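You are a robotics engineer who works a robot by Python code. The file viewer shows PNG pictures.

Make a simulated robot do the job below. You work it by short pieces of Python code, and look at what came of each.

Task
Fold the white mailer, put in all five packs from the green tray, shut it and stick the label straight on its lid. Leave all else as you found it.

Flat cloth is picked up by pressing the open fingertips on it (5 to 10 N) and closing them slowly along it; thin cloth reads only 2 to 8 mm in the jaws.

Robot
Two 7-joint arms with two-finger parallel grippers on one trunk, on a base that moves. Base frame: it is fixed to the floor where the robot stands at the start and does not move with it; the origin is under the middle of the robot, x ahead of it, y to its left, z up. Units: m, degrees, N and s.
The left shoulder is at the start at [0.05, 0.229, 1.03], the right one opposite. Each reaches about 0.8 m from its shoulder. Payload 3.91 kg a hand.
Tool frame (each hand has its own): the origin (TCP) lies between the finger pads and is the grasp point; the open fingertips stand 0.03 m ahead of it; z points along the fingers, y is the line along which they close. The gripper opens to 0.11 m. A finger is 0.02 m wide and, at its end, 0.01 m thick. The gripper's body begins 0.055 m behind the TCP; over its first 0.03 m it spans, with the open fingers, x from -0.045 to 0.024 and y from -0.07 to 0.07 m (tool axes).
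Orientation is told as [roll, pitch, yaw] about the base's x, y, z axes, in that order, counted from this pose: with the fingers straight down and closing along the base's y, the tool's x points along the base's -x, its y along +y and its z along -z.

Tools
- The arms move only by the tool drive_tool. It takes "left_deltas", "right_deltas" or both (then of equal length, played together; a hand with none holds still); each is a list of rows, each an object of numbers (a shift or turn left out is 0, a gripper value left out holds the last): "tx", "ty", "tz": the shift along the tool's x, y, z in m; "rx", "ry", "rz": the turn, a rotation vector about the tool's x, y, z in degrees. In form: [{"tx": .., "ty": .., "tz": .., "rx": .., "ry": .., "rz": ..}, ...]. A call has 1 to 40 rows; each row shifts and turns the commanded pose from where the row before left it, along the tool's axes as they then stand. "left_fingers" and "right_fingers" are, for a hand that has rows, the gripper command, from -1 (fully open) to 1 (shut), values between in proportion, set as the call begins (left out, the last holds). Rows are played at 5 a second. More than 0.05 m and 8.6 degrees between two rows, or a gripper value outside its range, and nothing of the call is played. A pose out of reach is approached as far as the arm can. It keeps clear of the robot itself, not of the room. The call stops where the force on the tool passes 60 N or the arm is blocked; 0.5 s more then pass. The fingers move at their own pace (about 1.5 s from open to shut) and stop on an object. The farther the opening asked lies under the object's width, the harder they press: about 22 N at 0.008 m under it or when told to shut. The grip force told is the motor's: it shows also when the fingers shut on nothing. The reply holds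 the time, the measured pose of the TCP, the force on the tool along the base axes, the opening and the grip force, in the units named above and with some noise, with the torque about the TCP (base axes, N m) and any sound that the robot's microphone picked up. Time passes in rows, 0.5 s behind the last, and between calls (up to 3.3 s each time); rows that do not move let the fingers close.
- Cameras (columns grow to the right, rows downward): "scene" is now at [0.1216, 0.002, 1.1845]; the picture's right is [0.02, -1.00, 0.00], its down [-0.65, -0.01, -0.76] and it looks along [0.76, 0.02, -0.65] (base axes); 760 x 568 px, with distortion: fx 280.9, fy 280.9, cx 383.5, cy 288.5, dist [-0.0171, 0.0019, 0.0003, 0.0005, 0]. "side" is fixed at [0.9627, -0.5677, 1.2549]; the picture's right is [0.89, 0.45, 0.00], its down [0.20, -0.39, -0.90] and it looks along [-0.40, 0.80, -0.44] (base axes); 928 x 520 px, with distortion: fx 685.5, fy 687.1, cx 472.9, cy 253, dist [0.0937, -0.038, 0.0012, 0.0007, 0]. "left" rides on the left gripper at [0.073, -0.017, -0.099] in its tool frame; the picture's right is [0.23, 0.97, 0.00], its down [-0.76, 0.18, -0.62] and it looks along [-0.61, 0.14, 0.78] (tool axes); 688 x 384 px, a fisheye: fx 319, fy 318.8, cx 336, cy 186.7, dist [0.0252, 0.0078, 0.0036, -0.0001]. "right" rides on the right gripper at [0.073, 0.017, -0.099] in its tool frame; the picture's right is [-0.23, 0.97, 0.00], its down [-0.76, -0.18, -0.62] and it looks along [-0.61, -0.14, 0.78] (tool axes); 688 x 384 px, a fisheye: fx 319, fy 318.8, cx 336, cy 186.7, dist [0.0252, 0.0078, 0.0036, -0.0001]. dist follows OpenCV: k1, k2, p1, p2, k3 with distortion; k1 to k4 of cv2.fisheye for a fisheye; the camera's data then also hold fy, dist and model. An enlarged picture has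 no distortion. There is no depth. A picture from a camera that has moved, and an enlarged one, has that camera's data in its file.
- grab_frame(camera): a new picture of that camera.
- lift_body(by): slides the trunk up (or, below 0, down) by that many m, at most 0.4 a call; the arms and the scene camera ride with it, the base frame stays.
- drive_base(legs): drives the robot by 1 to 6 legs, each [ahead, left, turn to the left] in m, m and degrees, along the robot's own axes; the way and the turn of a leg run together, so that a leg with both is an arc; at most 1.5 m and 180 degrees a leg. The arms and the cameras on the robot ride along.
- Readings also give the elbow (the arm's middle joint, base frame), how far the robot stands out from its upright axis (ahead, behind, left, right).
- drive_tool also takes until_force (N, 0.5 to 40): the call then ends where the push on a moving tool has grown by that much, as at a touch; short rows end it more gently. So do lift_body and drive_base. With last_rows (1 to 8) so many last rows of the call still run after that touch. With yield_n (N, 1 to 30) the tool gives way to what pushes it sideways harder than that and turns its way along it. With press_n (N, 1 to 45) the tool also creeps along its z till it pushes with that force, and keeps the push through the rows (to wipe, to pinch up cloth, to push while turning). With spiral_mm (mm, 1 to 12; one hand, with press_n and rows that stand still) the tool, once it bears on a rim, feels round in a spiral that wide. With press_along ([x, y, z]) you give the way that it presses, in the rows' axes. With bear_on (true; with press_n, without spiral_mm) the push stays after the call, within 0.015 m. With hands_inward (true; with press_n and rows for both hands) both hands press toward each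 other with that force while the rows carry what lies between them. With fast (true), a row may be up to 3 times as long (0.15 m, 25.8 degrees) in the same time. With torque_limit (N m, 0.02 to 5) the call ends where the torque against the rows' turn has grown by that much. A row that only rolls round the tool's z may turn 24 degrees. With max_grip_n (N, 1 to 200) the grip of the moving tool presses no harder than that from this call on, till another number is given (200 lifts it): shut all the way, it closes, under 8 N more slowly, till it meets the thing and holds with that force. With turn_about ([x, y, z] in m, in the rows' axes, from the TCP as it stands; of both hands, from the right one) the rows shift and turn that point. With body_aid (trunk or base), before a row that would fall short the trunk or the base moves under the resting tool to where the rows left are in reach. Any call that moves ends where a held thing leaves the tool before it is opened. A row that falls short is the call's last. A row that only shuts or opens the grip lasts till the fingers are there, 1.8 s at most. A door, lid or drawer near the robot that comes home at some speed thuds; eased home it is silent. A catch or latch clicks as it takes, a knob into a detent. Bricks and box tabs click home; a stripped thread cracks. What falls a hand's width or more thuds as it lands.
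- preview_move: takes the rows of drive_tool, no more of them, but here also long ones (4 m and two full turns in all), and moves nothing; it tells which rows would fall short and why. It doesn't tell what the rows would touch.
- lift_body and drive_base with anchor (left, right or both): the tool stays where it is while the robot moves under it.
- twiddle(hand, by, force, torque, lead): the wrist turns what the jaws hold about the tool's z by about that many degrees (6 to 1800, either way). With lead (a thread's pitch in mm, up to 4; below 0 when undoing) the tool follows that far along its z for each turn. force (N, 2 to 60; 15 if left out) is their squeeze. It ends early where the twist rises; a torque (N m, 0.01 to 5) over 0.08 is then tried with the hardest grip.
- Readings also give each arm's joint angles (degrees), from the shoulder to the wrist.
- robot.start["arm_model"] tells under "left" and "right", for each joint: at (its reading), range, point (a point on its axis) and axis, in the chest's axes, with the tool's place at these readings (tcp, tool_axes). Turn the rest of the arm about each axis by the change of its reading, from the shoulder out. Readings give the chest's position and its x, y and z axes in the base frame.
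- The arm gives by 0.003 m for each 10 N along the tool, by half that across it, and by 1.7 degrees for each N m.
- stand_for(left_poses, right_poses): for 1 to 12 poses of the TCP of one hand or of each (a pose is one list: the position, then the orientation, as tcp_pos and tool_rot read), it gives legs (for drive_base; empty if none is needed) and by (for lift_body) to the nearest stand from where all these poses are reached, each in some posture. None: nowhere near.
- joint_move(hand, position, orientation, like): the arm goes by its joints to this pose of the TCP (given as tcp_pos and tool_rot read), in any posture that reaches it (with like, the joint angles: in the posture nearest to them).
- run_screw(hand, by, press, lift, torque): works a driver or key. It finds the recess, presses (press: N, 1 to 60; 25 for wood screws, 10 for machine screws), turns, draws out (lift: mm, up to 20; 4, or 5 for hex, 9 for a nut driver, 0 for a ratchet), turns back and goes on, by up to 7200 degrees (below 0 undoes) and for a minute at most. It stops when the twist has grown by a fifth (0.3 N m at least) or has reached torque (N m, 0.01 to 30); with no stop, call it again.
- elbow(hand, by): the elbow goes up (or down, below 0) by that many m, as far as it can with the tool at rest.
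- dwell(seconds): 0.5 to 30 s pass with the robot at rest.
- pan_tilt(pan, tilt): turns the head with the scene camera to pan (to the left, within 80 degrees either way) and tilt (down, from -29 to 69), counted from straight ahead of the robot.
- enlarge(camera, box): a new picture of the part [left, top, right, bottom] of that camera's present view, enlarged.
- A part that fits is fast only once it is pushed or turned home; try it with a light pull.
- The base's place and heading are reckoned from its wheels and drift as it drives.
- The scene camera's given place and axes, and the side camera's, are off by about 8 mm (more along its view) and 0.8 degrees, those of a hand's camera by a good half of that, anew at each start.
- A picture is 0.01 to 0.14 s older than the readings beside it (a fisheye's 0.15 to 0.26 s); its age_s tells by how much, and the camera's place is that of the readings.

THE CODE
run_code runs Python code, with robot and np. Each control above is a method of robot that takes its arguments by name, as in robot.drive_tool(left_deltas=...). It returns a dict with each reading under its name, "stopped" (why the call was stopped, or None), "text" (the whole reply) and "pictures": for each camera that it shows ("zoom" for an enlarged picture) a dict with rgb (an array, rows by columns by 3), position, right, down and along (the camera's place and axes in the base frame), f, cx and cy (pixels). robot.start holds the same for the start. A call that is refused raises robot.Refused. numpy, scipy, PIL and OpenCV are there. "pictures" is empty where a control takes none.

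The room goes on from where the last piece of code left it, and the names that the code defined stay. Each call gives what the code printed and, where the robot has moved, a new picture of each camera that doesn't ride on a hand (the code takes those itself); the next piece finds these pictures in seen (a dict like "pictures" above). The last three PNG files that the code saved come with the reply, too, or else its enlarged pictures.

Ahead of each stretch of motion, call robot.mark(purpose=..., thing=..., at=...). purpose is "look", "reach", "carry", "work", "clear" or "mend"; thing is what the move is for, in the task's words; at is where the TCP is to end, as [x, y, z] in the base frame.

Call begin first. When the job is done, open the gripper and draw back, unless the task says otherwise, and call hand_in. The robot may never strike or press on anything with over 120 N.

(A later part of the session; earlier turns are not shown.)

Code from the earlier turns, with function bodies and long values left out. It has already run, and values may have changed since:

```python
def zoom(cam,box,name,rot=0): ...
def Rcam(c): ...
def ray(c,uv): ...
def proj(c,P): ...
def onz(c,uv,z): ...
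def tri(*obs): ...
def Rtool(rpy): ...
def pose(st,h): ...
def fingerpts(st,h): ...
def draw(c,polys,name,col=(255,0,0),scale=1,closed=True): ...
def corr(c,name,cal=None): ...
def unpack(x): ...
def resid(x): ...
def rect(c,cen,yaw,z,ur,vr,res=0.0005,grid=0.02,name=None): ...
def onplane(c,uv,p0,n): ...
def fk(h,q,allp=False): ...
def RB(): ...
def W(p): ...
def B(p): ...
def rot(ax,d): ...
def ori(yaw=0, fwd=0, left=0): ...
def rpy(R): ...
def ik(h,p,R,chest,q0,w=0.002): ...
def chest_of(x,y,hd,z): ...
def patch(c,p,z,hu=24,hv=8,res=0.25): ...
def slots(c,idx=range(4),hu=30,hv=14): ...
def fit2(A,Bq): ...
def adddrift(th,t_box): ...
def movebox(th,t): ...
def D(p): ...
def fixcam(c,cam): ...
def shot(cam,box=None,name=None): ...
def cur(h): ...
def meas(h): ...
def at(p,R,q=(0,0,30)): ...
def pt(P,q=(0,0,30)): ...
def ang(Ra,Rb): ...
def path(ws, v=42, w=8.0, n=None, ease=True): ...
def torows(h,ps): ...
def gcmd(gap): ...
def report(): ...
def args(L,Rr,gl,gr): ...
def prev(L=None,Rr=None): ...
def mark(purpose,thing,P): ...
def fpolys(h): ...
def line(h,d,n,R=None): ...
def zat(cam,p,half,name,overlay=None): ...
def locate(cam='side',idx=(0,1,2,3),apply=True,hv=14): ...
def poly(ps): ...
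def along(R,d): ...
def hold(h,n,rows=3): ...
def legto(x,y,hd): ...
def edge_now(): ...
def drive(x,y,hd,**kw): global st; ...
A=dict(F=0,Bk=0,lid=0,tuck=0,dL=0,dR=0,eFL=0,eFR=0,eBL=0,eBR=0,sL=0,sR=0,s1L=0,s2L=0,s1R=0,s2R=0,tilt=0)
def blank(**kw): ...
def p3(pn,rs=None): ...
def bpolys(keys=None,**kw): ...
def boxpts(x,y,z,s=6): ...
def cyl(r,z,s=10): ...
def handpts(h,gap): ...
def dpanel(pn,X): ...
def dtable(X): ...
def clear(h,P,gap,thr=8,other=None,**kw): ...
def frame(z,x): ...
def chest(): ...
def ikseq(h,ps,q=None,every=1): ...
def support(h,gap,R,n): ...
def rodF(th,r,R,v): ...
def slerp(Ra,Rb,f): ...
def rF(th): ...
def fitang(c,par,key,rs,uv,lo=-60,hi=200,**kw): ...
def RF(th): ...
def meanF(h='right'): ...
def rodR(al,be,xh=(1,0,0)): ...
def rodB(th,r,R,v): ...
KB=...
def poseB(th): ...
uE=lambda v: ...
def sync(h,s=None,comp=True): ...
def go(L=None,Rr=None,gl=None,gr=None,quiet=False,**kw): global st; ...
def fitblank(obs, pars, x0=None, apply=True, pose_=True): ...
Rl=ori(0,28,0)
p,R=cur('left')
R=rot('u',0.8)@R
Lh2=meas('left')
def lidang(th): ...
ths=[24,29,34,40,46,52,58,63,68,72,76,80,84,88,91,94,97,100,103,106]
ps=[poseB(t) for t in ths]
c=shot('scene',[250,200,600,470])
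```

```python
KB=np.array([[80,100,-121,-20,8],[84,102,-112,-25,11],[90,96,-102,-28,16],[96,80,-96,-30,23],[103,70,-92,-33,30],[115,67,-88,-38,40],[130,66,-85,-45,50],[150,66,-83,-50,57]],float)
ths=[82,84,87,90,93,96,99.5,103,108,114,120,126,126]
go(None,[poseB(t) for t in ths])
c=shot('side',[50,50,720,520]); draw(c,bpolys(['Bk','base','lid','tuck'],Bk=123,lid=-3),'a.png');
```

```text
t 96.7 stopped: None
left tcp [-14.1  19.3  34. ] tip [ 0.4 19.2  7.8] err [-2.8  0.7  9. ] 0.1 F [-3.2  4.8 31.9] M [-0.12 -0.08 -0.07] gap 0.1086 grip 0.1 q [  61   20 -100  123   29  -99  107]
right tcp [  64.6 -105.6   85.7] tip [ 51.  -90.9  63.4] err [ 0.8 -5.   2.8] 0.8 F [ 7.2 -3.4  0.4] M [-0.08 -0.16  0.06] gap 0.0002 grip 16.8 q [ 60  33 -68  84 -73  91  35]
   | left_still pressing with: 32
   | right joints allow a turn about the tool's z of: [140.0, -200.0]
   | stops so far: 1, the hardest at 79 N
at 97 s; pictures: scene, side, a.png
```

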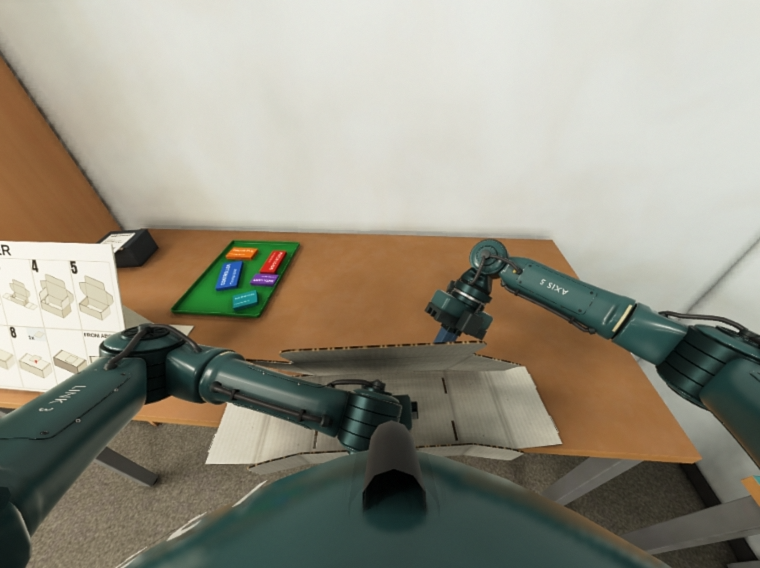

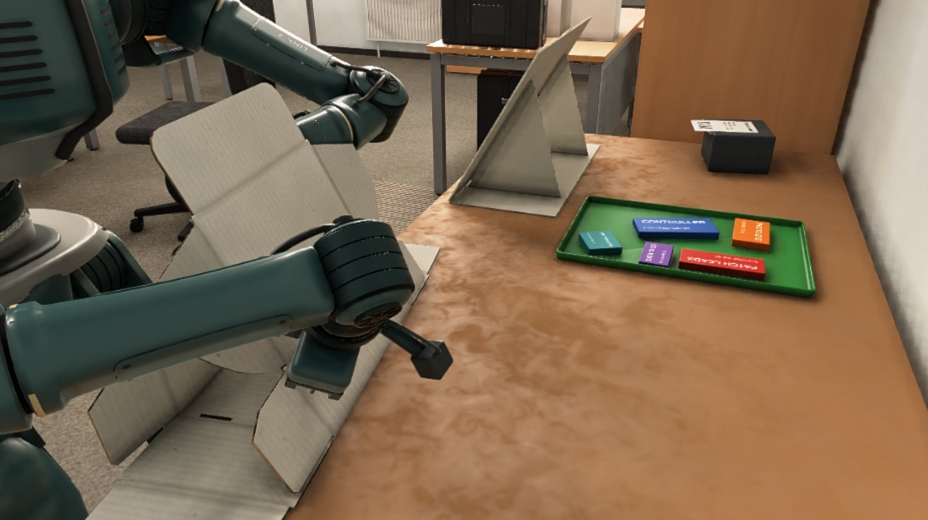

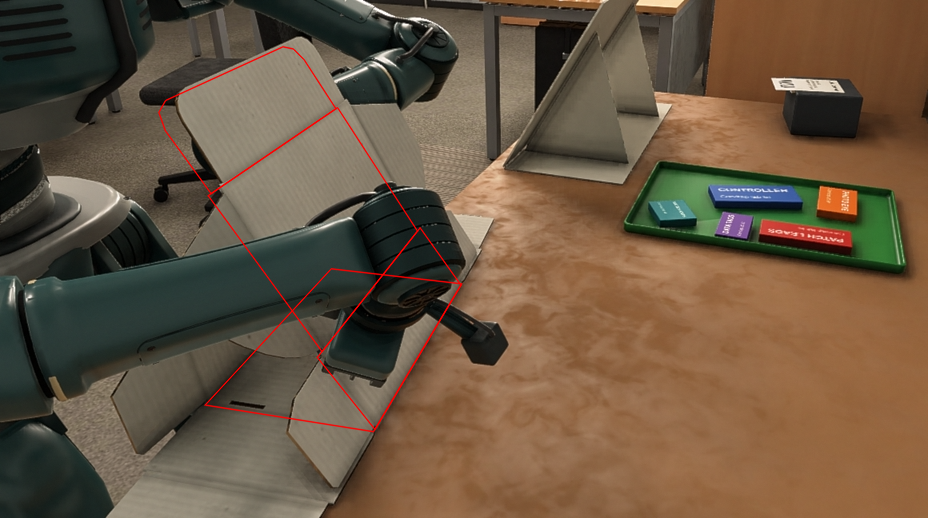

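```python
go(None,[poseB(t) for t in (130,134,138,141,144,146,146,146,146)])
c=shot('side',[50,50,720,520]); draw(c,bpolys(['Bk','base','lid','tuck'],Bk=140,lid=-30),'a.png');
c2=shot('right',[150,20,560,330],'b.png')
```

```text
t 98.6 stopped: None
left tcp [-14.6  19.3  34. ] tip [-0.1 19.2  7.7] err [-3.3  0.8  9. ] 0.3 F [-2.8  6.5 32.8] M [-0.16 -0.08 -0.12] gap 0.1086 grip 0.0 q [  61   20 -100  123   29  -99  107]
right tcp [  47.7 -100.4   74.4] tip [ 35.4 -89.4  49.3] err [ 4.9 -5.9  5.7] 1.2 F [11.4 -7.2  5.7] M [-0.13 -0.16  0.11] gap 0.0002 grip 17.4 q [ 61  34 -72  91 -80  90  45]
   | left_mean force: [-4.67, 4.72, 32.33]
   | left_still pressing with: 32
   | right_mean force: [13.47, -4.97, 6.43]
   | right joints allow a turn about the tool's z of: [130.0, -210.0]
   | stops so far: 1, the hardest at 79 N
at 99 s; pictures: scene, side, a.png, b.png
```

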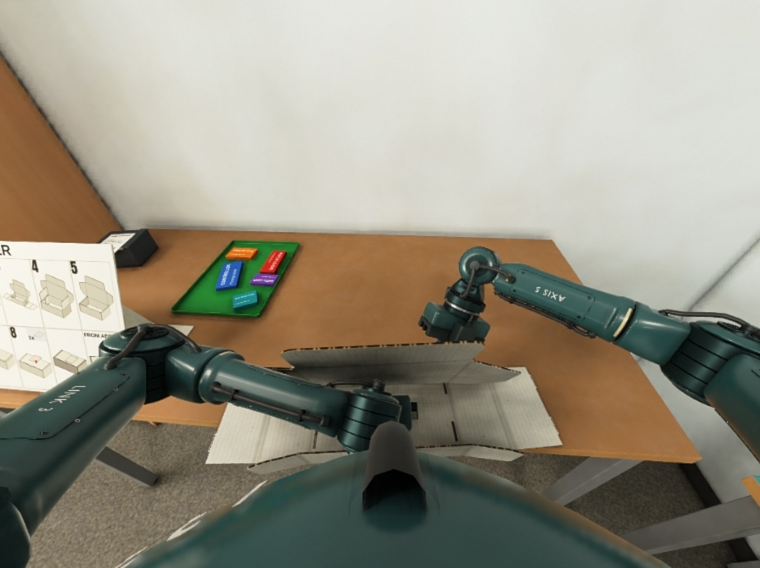

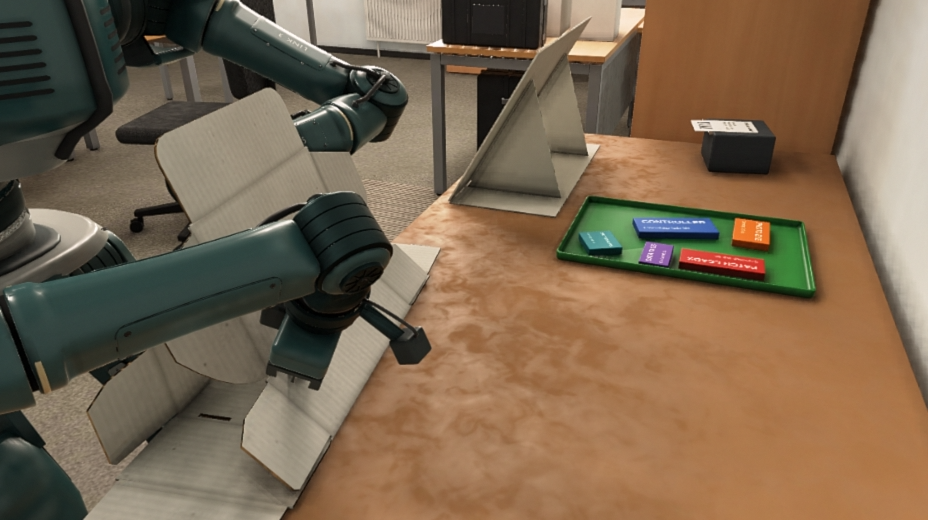

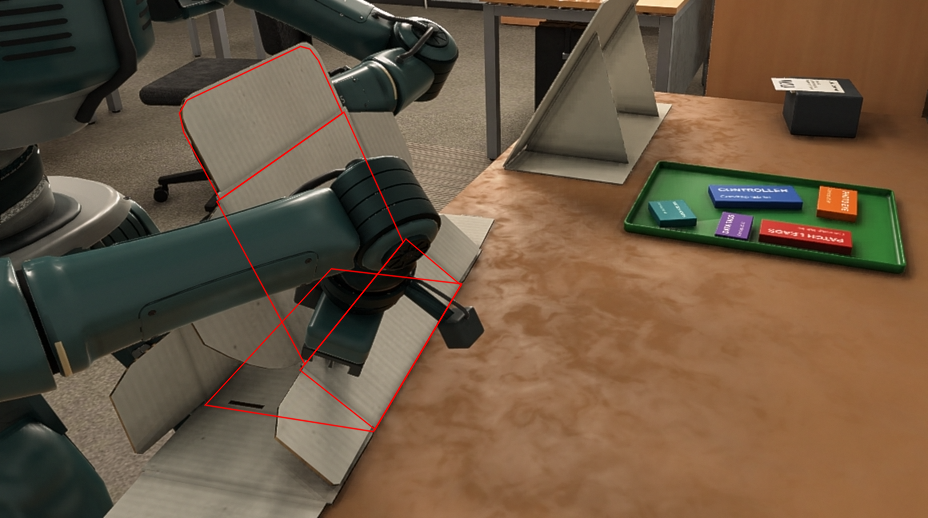

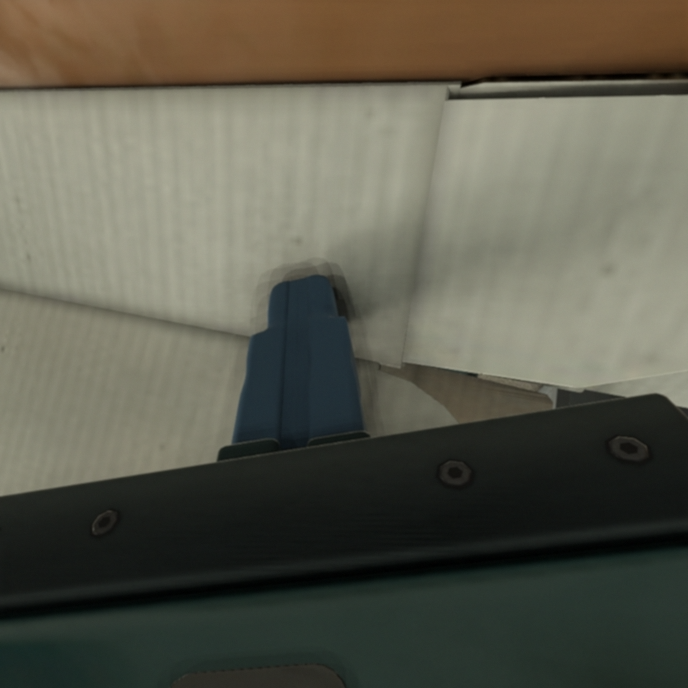

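```python
go(None,[poseB(t) for t in (148,150,151,151,151,151)])
for s in (3,5,10):
    st=robot.dwell(seconds=s); print(st['t'],meanF())
c=shot('side',[50,50,720,520]); draw(c,bpolys(['Bk','base','lid','tuck'],Bk=145,lid=-38),'a.png');
```

```text
t 99.9 stopped: None
left tcp [-14.1  19.7  33.7] tip [ 0.6 19.6  7.6] err [-2.8  1.1  8.7] 0.4 F [-5.   6.6 32. ] M [-0.2  -0.36 -0.15] gap 0.1086 grip 0.0 q [  61   20 -100  124   29  -99  107]
right tcp [ 43.5 -99.   71.3] tip [ 31.5 -88.8  45.8] err [ 4.9 -5.5  7.5] 1.2 F [ 13.8 -10.3   9.8] M [-0.22 -0.11  0.18] gap 0.0002 grip 17.3 q [ 62  33 -73  92 -82  90  47]
   | left_mean force: [-6.38, 4.96, 31.46]
   | left_still pressing with: 32
   | right_mean force: [16.24, -6.63, 10.98]
   | right joints allow a turn about the tool's z of: [120.0, -220.0]
   | stops so far: 1, the hardest at 79 N
102.9 [ 13.4955 -10.5491  10.33  ]
107.9 [12.8834 -9.999  10.29  ]
117.9 [11.5704 -9.0826 10.08  ]
at 118 s; pictures: scene, side, a.png
```

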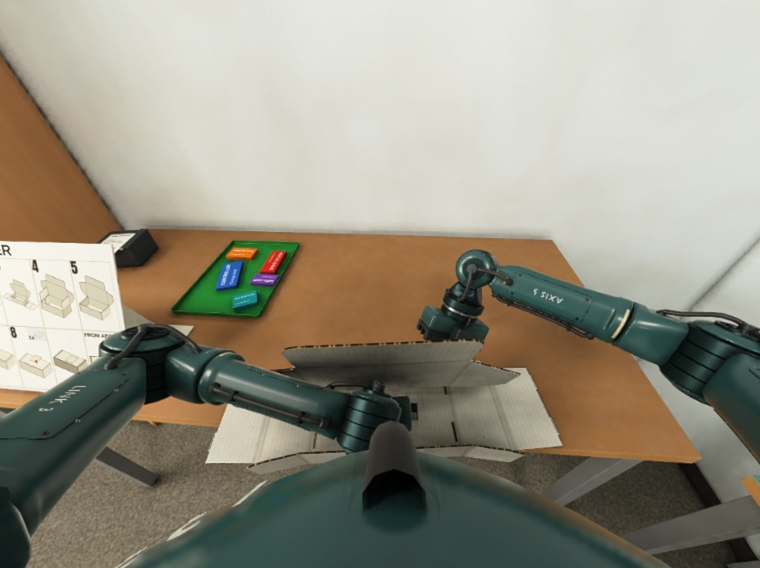

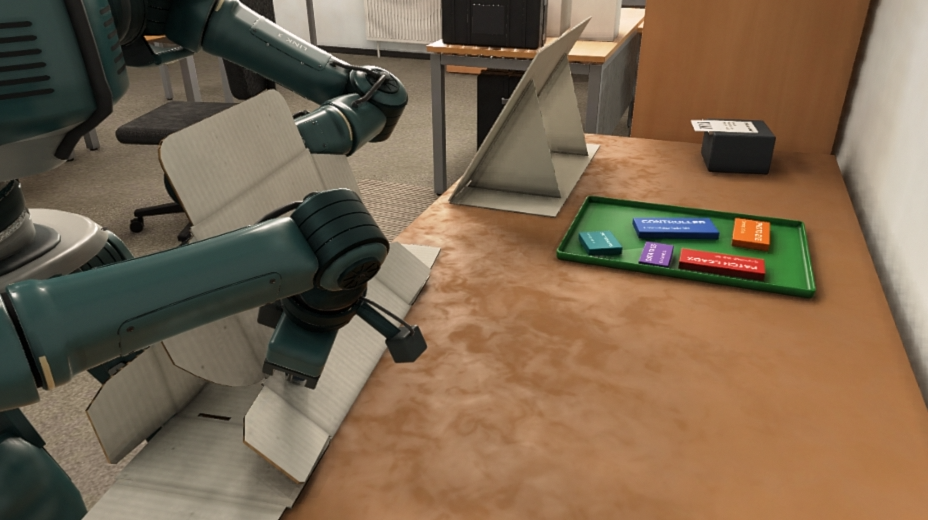

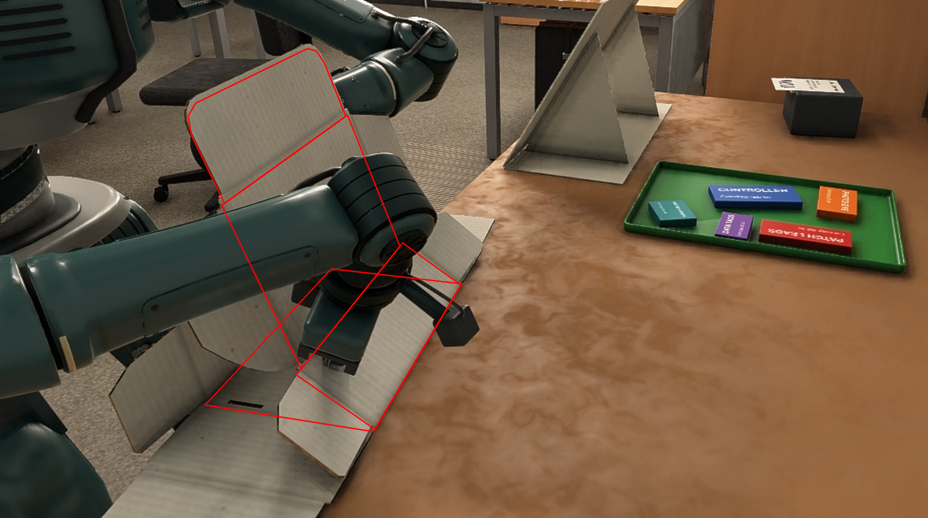

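```python
ps=[poseB(t) for t in (143,134,125)]
w=[ps[-1],rodB(112,64,rodR(-33,28),-95),rodB(100,60,rodR(-28,16),-115),at([104,-165,58],rodR(-20,12)),at([122,-215,50],rodR(-14,18))]
ps+=path(w,v=24,ease=False)
for P in ps: 
    t=pt(P); th=max(80,np.degrees(np.arctan2(t[2]-1.5,t[0]-81))-10); print(np.round(t),round(th),clear('right',P,0,Bk=th,lid=-28,eBR=-20,dR=12))
mark('clear','back wall of the white mailer',ps[-1])
go(None,ps)
c=shot('side',[50,50,720,520]); draw(c,bpolys(['Bk','base','lid','tuck','eBR','dR'],Bk=85,lid=-20),'a.png');
```

```text
[ 33. -84.  47.] 127 ['f-/Bk 0', 'f-/lid 0', 'f+/Bk 0', 'f+/lid 0', 'f+/dR 6']
[ 41. -85.  55.] 117 ['f-/Bk 0', 'f-/lid 0', 'f+/Bk 0', 'f+/lid 0', 'f+/dR 2', 'body/lid 0', 'body/dR 0']
[ 51. -86.  61.] 107 ['f-/Bk 0', 'f-/lid 0', 'f-/dR 3', 'f+/Bk 0', 'f+/eBR 5', 'f+/lid 0', 'f+/dR 0', 'body/lid 0', 'body/dR 0']
[ 56. -86.  63.] 102 ['f-/Bk 0', 'f-/lid 0', 'f-/dR 0', 'f+/Bk 0', 'f+/eBR 1', 'f+/lid 0', 'f+/dR 0', 'body/eBR 5', 'body/lid 0', 'body/dR 0', 'wrist/dR 6']
[ 61. -89.  64.] 97 ['f-/Bk 0', 'f-/lid 0', 'f-/dR 0', 'f+/Bk 0', 'f+/eBR 0', 'f+/lid 0', 'f+/dR 0', 'body/eBR 0', 'body/lid 1', 'body/dR 0', 'wrist/dR 5']
[ 67. -94.  65.] 92 ['f-/Bk 0', 'f-/eBR 3', 'f-/lid 0', 'f-/dR 0', 'f+/Bk 0', 'f+/eBR 0', 'f+/lid 3', 'f+/dR 1', 'body/eBR 0', 'body/lid 5', 'body/dR 0', 'wrist/dR 8']
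[  74. -102.   64.] 86 ['f-/Bk 0', 'f-/eBR 0', 'f-/lid 0', 'f-/dR 0', 'f+/Bk 0', 'f+/eBR 0', 'body/eBR 0', 'body/dR 0']
[  81. -114.   63.] 80 ['f-/Bk 0', 'f-/eBR 0', 'f-/lid 7', 'f-/dR 2', 'f+/Bk 0', 'f+/eBR 0', 'body/eBR 1', 'body/dR 0']
[  91. -133.   60.] 80 ['f-/Bk 4', 'f-/eBR 0', 'f+/Bk 7', 'f+/eBR 0', 'body/dR 5']
[  99. -153.   59.] 80 ['f-/eBR 0', 'f+/eBR 0']
[ 107. -173.   57.] 80 ['f-/eBR 0', 'f+/eBR 0']
[ 115. -194.   53.] 80 ['f-/eBR 0', 'f+/eBR 0']
[ 122. -215.   50.] 80 []
t 121.7 stopped: None
left tcp [-14.4  19.9  33.7] tip [ 0.3 19.7  7.5] err [-3.1  1.3  8.7] 0.3 F [-2.8  3.  31.8] M [-0.07 -0.11 -0.21] gap 0.1087 grip 0.0 q [  61   20 -100  123   29  -99  107]
right tcp [ 128.8 -243.4   61.2] tip [ 122.  -215.6   52. ] err [-0.1 -0.7  1.9] 0.3 F [-1.2  0.2  0.3] M [0.   0.01 0.02] gap 0.0002 grip 17.6 q [ 49  36 -51  47 -52  98 -13]
   | left_still pressing with: 32
   | right joints allow a turn about the tool's z of: [190.0, -160.0]
   | the left forearm leant on something, up to 5 N
   | stops so far: 1, the hardest at 79 N
at 122 s; pictures: scene, side, a.png
```

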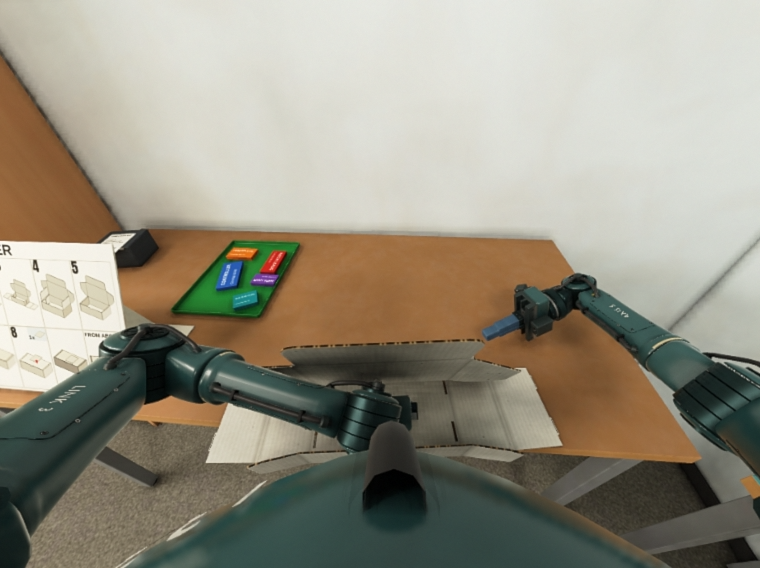

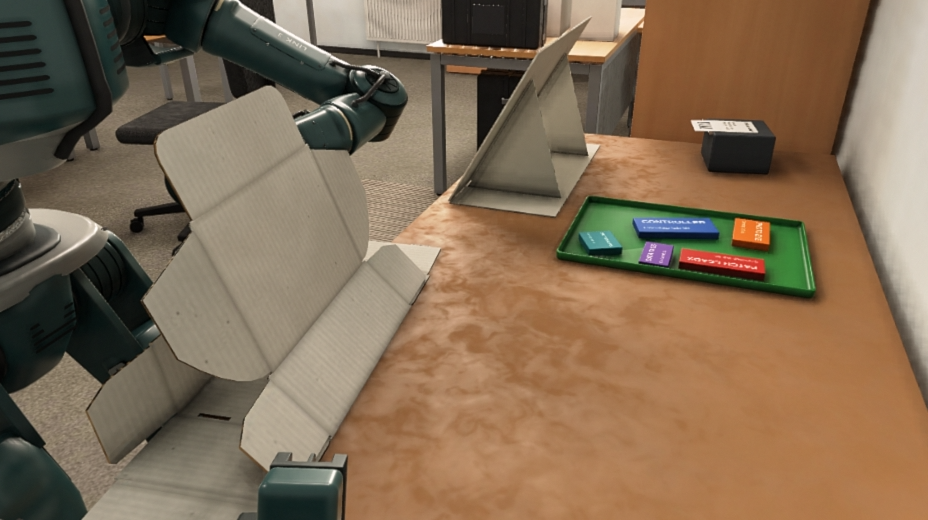

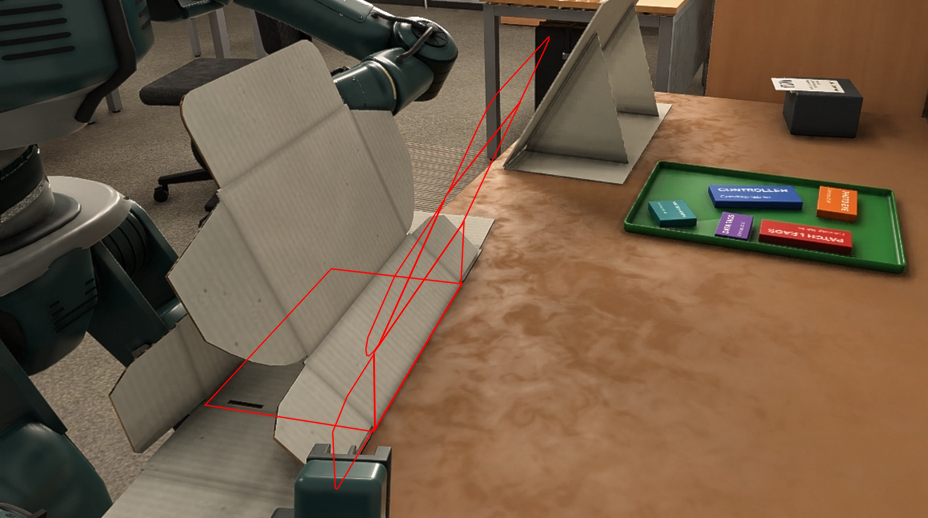

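```python
c1=shot('right',[130,10,560,330],'a.png')
c2=zat('side',[60,150,20],50,'b.png')
c3=zat('side',[50,-150,30],90,'c.png')
```

```text
at 122 s; pictures: a.png, b.png, c.png
```

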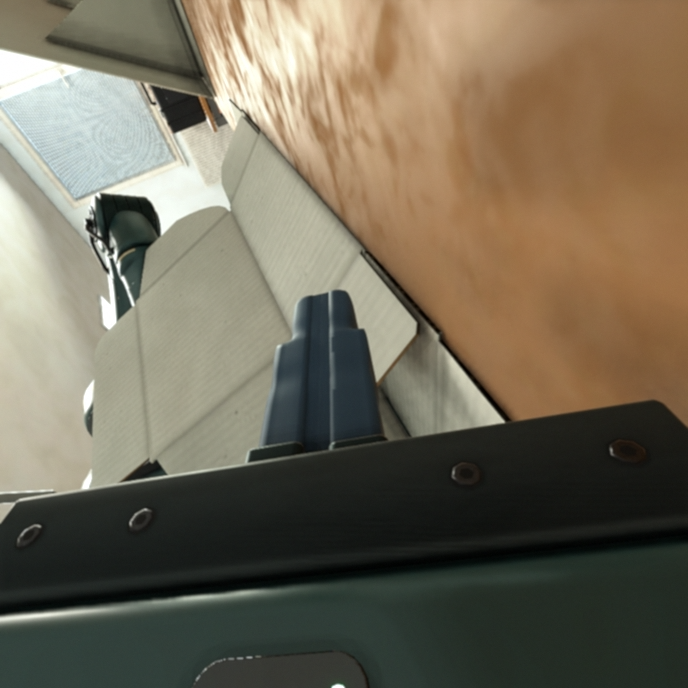

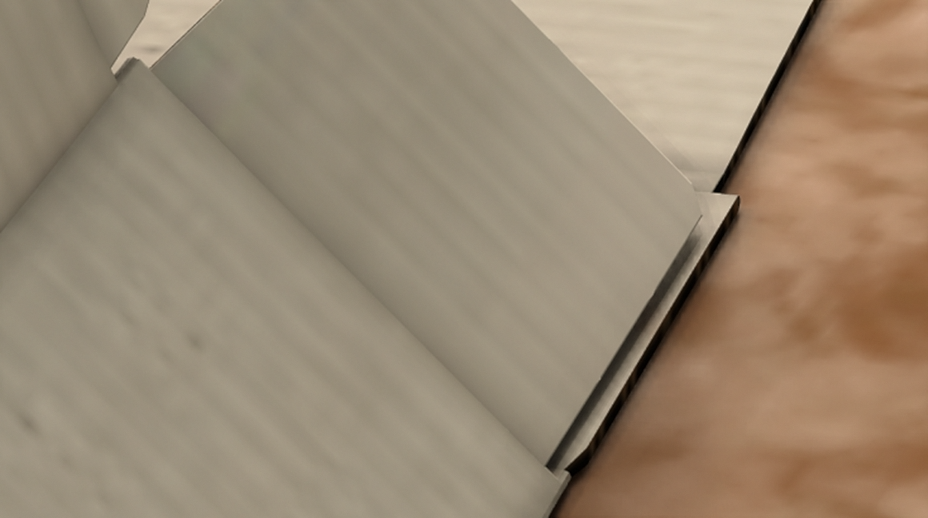

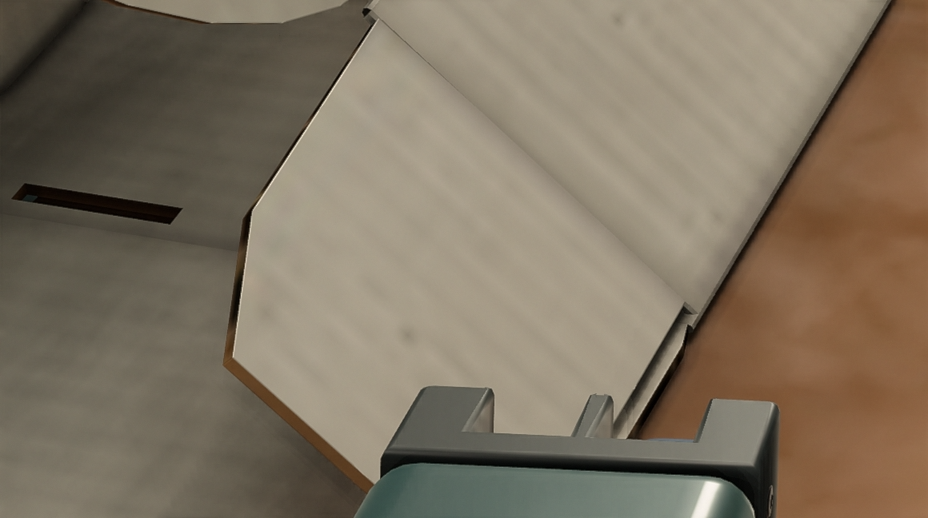

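```python
p0,R0=cur('left'); pv=pt((p0,R0),(10,0,30))
pl=[at(pv,rot('u',0.8)@ori(0,f,0),(10,0,30)) for f in (25,21,17,13,9,5,3,3)]
mark('work','back wall of the white mailer, eased upright',pl[-1])
go(pl,None,press_n=20,bear_on=True,press_along=along(ori(0,14,0),[0,0,-1]))
c=shot('side',[50,50,720,520]); draw(c,bpolys(['Bk','base','lid','tuck','eBR','dR'],Bk=85,lid=-20),'a.png');
```

```text
t 123.6 stopped: None
left tcp [-0.2 17.8 33.3] tip [ 0.6 17.8  3.3] err [-3.2 -0.3  8.9] 1.5 F [-2.2  3.7 21.5] M [-0.65  0.25 -0.19] gap 0.1087 grip 0.0 q [ 61  22 -86 110  61 -93  89]
right tcp [ 127.7 -242.2   60.5] tip [ 120.8 -214.5   51.2] err [-1.3  0.5  1.2] 0.4 F [ 0.5 -0.2  0. ] M [ 0.03 -0.01 -0.01] gap 0.0002 grip 17.2 q [ 49  36 -51  47 -52  98 -13]
   | left_still pressing with: 20
   | left joints allow a turn about the tool's z of: [270.0, -100.0]
   | the left forearm leant on something, up to 4 N
   | stops so far: 1, the hardest at 79 N
at 124 s; pictures: scene, side, a.png
```

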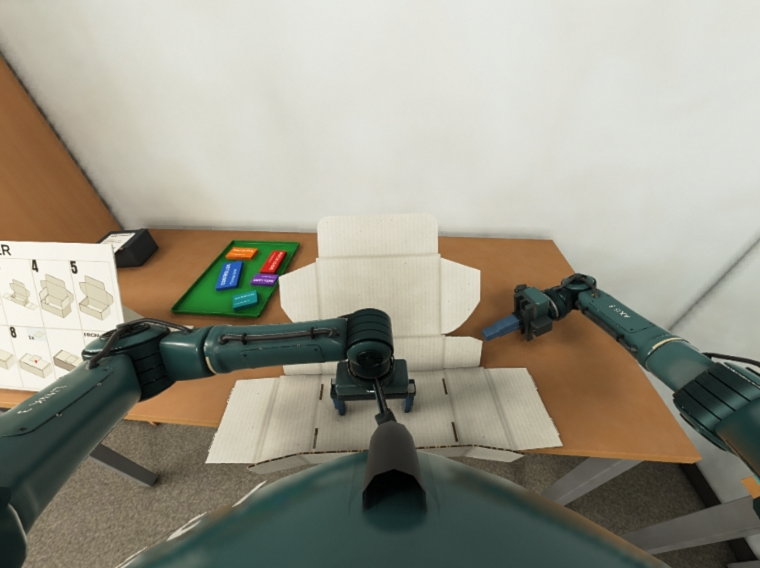

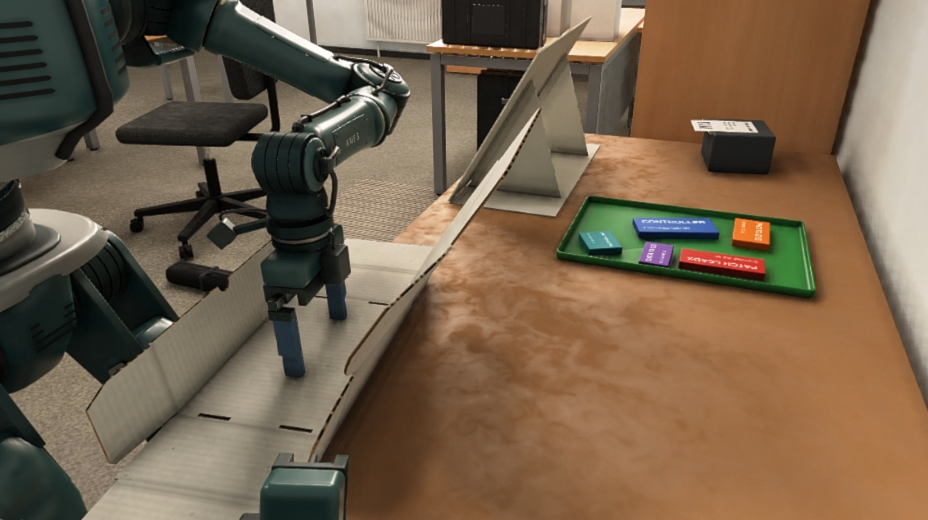

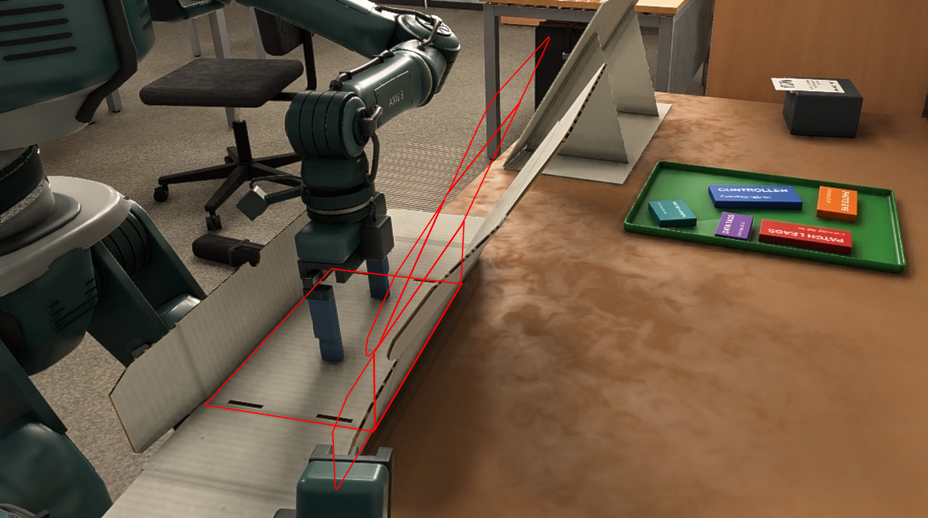

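```python
c1=zat('side',[95,-130,70],120,'a.png'); draw(c1,bpolys(['Bk','lid','eBR','dR'],Bk=74,lid=-20,dR=12),'a.png');
c2=shot('scene',[260,200,520,400]); draw(c2,bpolys(['Bk','lid','eBR','eBL','dR','dL','tuck'],Bk=74,lid=-20,dR=12),'b.png');
c3=shot('right',[130,10,560,330]); draw(c3,bpolys(['Bk','lid','eBR','dR'],Bk=74,lid=-20,dR=12),'c.png');
```

```text
at 124 s; pictures: a.png, b.png, c.png
```

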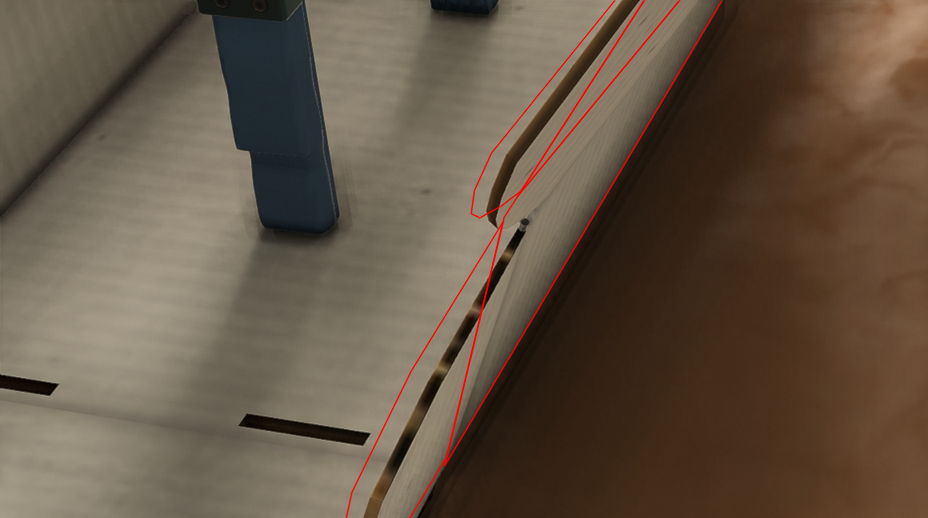

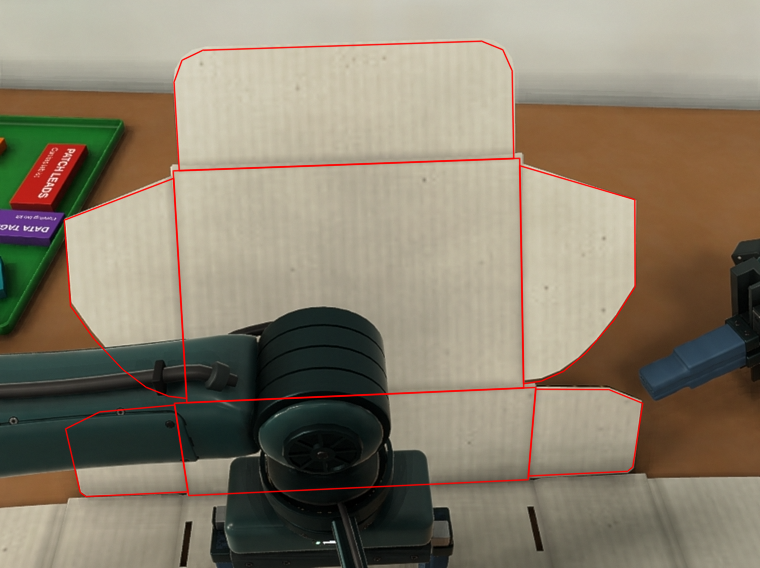

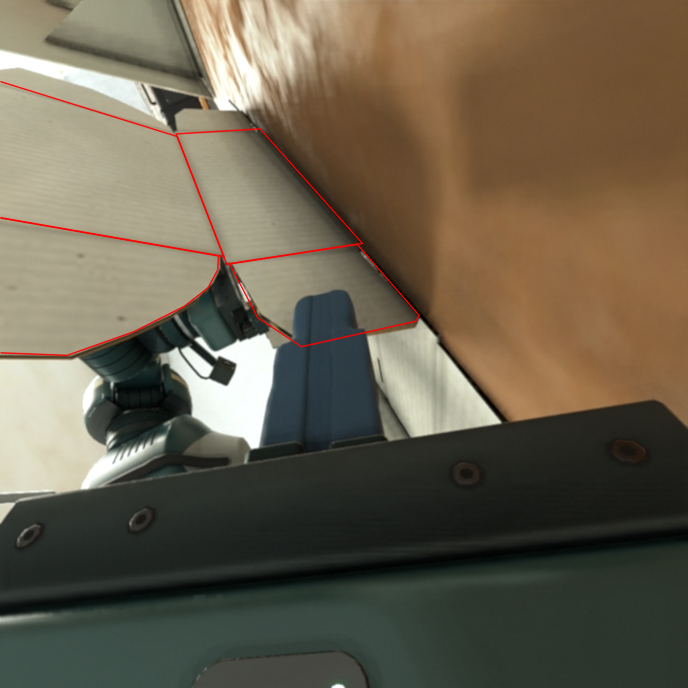

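```python
print(fitang(c1,'Bk','Bk',(82,-124.5),(524,224)))
A.update(Bk=70,lid=-16,dR=12,eBR=-2,eBL=-2)
def rodRoll(al,be,ro,sv=-1):
    # rod pointing inward from side sv; roll 0: camera behind (+u), 90: camera on top, 180: camera toward the robot
    al,be,ro=np.radians([al,be,ro]); z=np.array([np.sin(al)*np.cos(be),-sv*np.cos(al)*np.cos(be),-np.sin(be)])
    xh=np.array([np.cos(al),sv*np.sin(al),0]); up=np.array([np.sin(al)*np.sin(be),-sv*np.cos(al)*np.sin(be),np.cos(be)])
    return frame(z,xh*np.cos(ro)+up*np.sin(ro))
def rodOn(key,rs,R,h='right',gap=0,**kw):
    o,e1,e2,_=blank(**kw)[key]; n=np.cross(e1,e2)
    b0=blank(**{k:0 for k in A})[key]
    if np.cross(b0[1],b0[2])[2]<0: n=-n          # n: toward the panel's inner face
    return at(o+rs[0]*e1+rs[1]*e2-n*(1.5+support(h,gap,R,n)),R)
#      e  wall  r   s   al  be  roll
KE=[(-10,70,36,60,-15,22,15),(15,78,33,60,-12,22,42),(45,80,28,60,-5,25,75),(70,76,24,60,0,32,105),(95,70,21,60,4,41,135),(122,65,22,60,10,50,160),(145,62,24,60,16,57,176),(160,61,28,60,20,60,180)]
ws=[cur('right')]; LP=meas('left')
for e,wl,r_,s_,al,be,ro in KE:
    P=rodOn('eBR',(r_,s_),rodRoll(al,be,ro),Bk=wl,eBR=e); ws.append(P)
    print(e,np.round(pt(P)),clear('right',P,0,other=(LP,110),Bk=wl,eBR=e),clear('left',LP,110,Bk=wl,eBR=e)[4:])
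pe=path(ws,v=14,w=8.2); print(len(pe)); ikseq('right',pe,every=4); prev(None,pe)
```

```text
(np.float64(70.5), np.float64(1.0))
-10 [ 117. -181.   27.] ['f-/eBR 0', 'f+/eBR 5', 'body/table -1'] []
15 [  86. -186.   34.] ['f-/eBR 0'] []
45 [  52. -175.   35.] ['f-/eBR 0', 'f+/eBR 7'] []
70 [  35. -154.   38.] ['f-/eBR 0', 'f+/eBR 2'] []
95 [  31. -130.   42.] ['f-/eBR 5', 'f+/eBR 0'] []
122 [  40. -100.   45.] ['f-/eBR 6', 'f+/eBR 0'] []
145 [ 54. -82.  43.] ['f-/eBR 5', 'f+/eBR 0'] []
160 [ 68. -72.  41.] ['f-/eBR 3', 'f+/eBR 0'] []
25
0 [ 49  36 -51  47 -53  98 -15] 0.0
4 [ 44  37 -49  56 -57  91 -38] 0.0
8 [ 32  46 -42  77 -58  82 -62] 0.0
12 [ 23  51 -37  94 -65  70 -85] 0.0
16 [  22   53  -38  107  -79   64 -100] 0.0
20 [  30   48  -45  115 -101   66 -106] 0.0
24 [  39   38  -53  114 -117   75 -105] 0.0
preview: every row is in reach
at 124 s; pictures: scene, side
```

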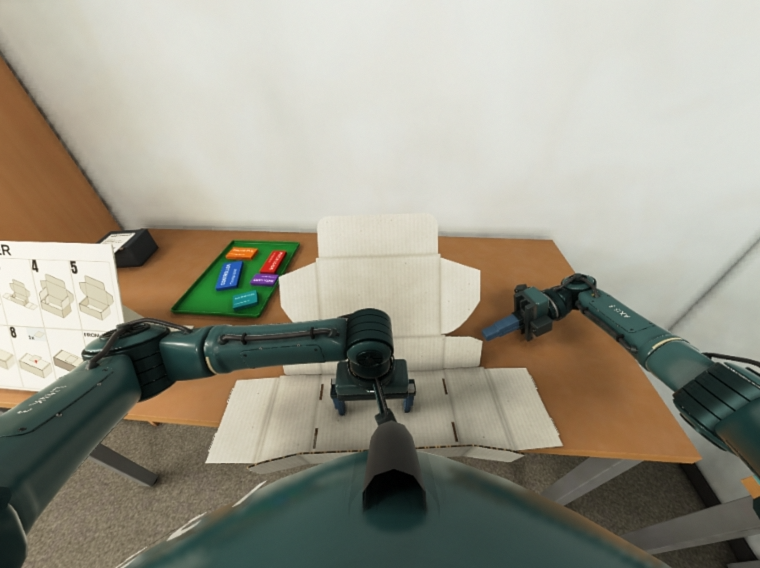

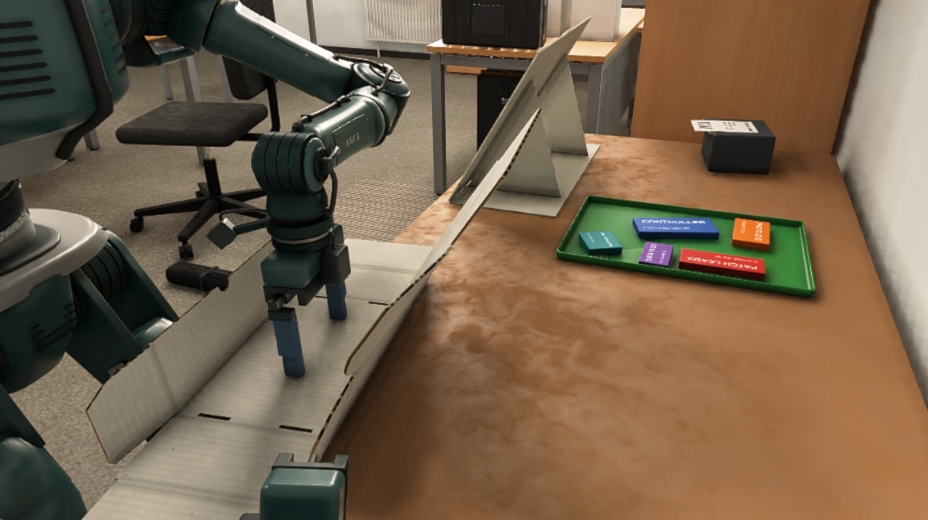

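```python
KE[0]=(-10,70,48,60,-15,24,15); KE[1]=(15,80,39,60,-12,23,42); KE[2]=(45,83,30,60,-5,26,75)
ws=[cur('right')]+[rodOn('eBR',(r_,s_),rodRoll(al,be,ro),Bk=wl,eBR=e) for e,wl,r_,s_,al,be,ro in KE]
pe=path(ws,v=14,w=8.2)
print(min(dtable(handpts('right',0)['body']@P[1].T+P[0]).min() for P in pe))
mark('work','right back ear of the white mailer',pe[-1])
go(None,pe+[pe[-1]]*3)
c1=shot('side',[100,200,500,520]); draw(c1,bpolys(['Bk','eBR'],Bk=61,eBR=160),'a.png');
c2=shot('scene',[380,290,540,420]); draw(c2,bpolys(['Bk','eBR'],Bk=61,eBR=160),'b.png');
c3=shot('right',[130,10,560,330]); draw(c3,bpolys(['Bk','eBR'],Bk=61,eBR=160),'c.png');
```

```text
13.396000575688156
t 130.1 stopped: None
left tcp [-0.1 17.8 33.3] tip [ 0.8 17.8  3.3] err [-0.3  0.5  6.5] 0.2 F [-1.6  2.7 21.1] M [-0.68  0.25 -0.14] gap 0.1087 grip 0.1 q [ 61  22 -86 110  61 -93  89]
right tcp [ 60.  -88.5  68.1] tip [ 65.1 -74.4  42.1] err [-2.5 -2.5  1.2] 0.3 F [-0.4 -0.8  2.2] M [0.05 0.03 0.05] gap 0.0002 grip 17.5 q [  40   39  -54  114 -117   74 -104]
   | left_mean force: [-2.02, 2.94, 21.64]
   | left_still pressing with: 20
   | right_mean force: [-0.01, -0.63, 0.69]
   | right joints allow a turn about the tool's z of: [270.0, -70.0]
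   | stops so far: 1, the hardest at 79 N
at 130 s; pictures: scene, side, a.png, b.png, c.png
```

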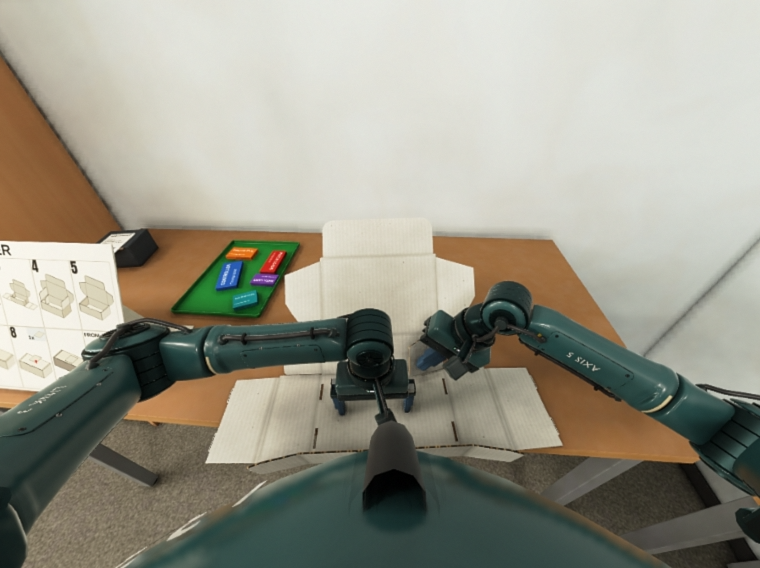

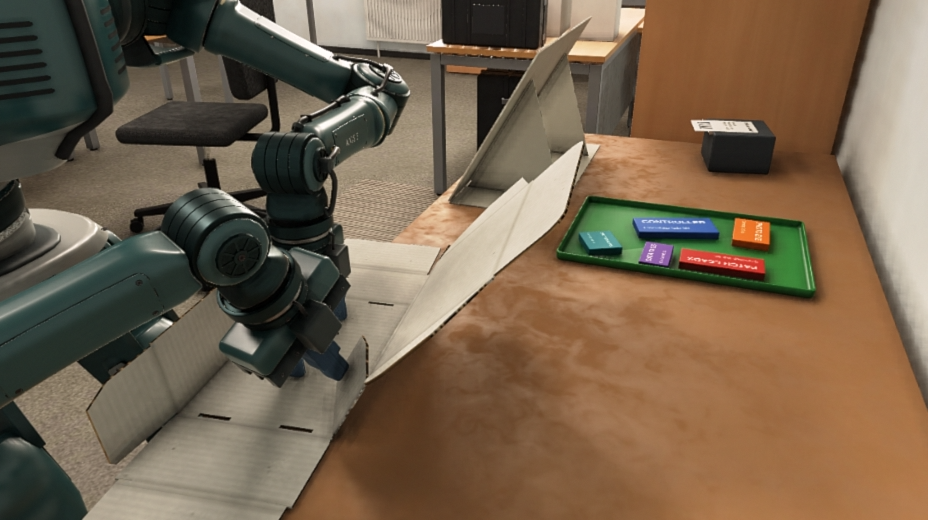

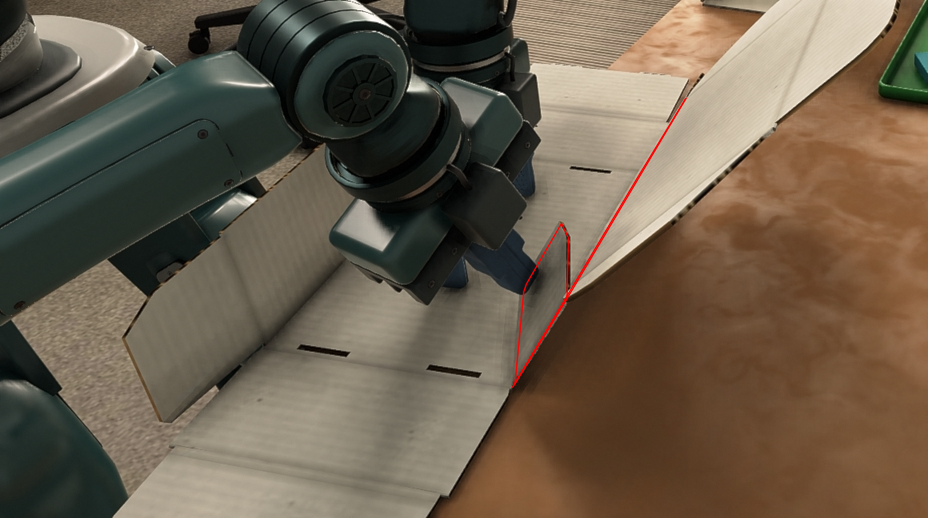

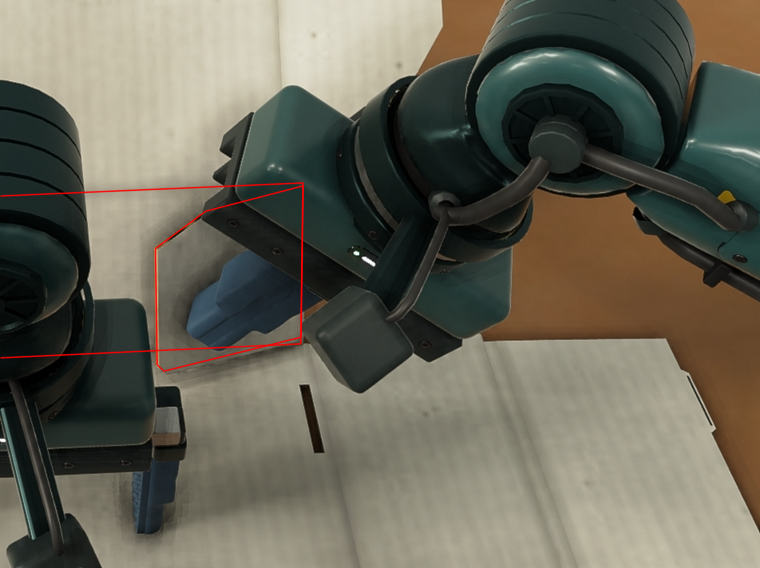

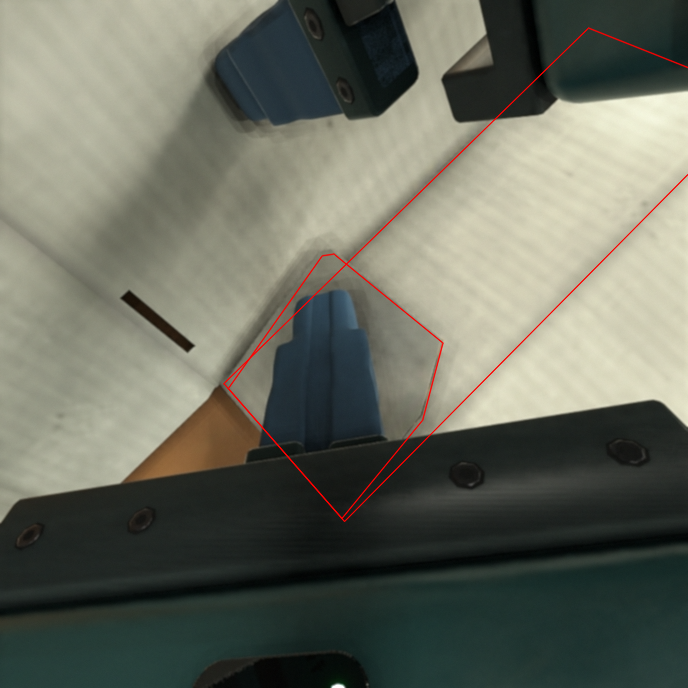

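```python
Rv=ori(0,0,22)
ws=[cur('right'),at([42,-100,48],slerp(cur('right')[1],Rv,0.25)),at([24,-134,56],slerp(cur('right')[1],Rv,0.6)),at([22,-168,74],Rv)]
ps=path(ws,v=22)
mark('clear','right back ear of the white mailer',ps[-1])
go(None,ps)
c1=shot('side',[100,200,500,520]); draw(c1,bpolys(['Bk','eBR'],Bk=70,eBR=85),'a.png');
c2=shot('scene',[380,290,540,420]); draw(c2,bpolys(['Bk','eBR'],Bk=70,eBR=85),'b.png');
c3=shot('right',[130,10,560,330]); draw(c3,bpolys(['Bk','eBR'],Bk=70,eBR=85),'c.png');
```

```text
t 131.9 stopped: None
left tcp [-0.1 17.8 33.3] tip [ 0.8 17.8  3.3] err [-0.3  0.5  6.5] 0.2 F [-0.   3.1 21.5] M [-0.65  0.27 -0.18] gap 0.1087 grip 0.1 q [ 61  22 -86 110  61 -93  89]
right tcp [  21.1 -181.2  102.3] tip [  21.2 -169.9   74.5] err [-0.9 -2.   0.5] 0.3 F [-0.8 -0.1 -1.2] M [-0.   -0.01 -0.02] gap 0.0002 grip 17.2 q [  44   54  -51  119  -99   84 -129]
   | left_still pressing with: 20
   | right joints allow a turn about the tool's z of: [310.0, -40.0]
   | stops so far: 1, the hardest at 79 N
at 132 s; pictures: scene, side, a.png, b.png, c.png
```

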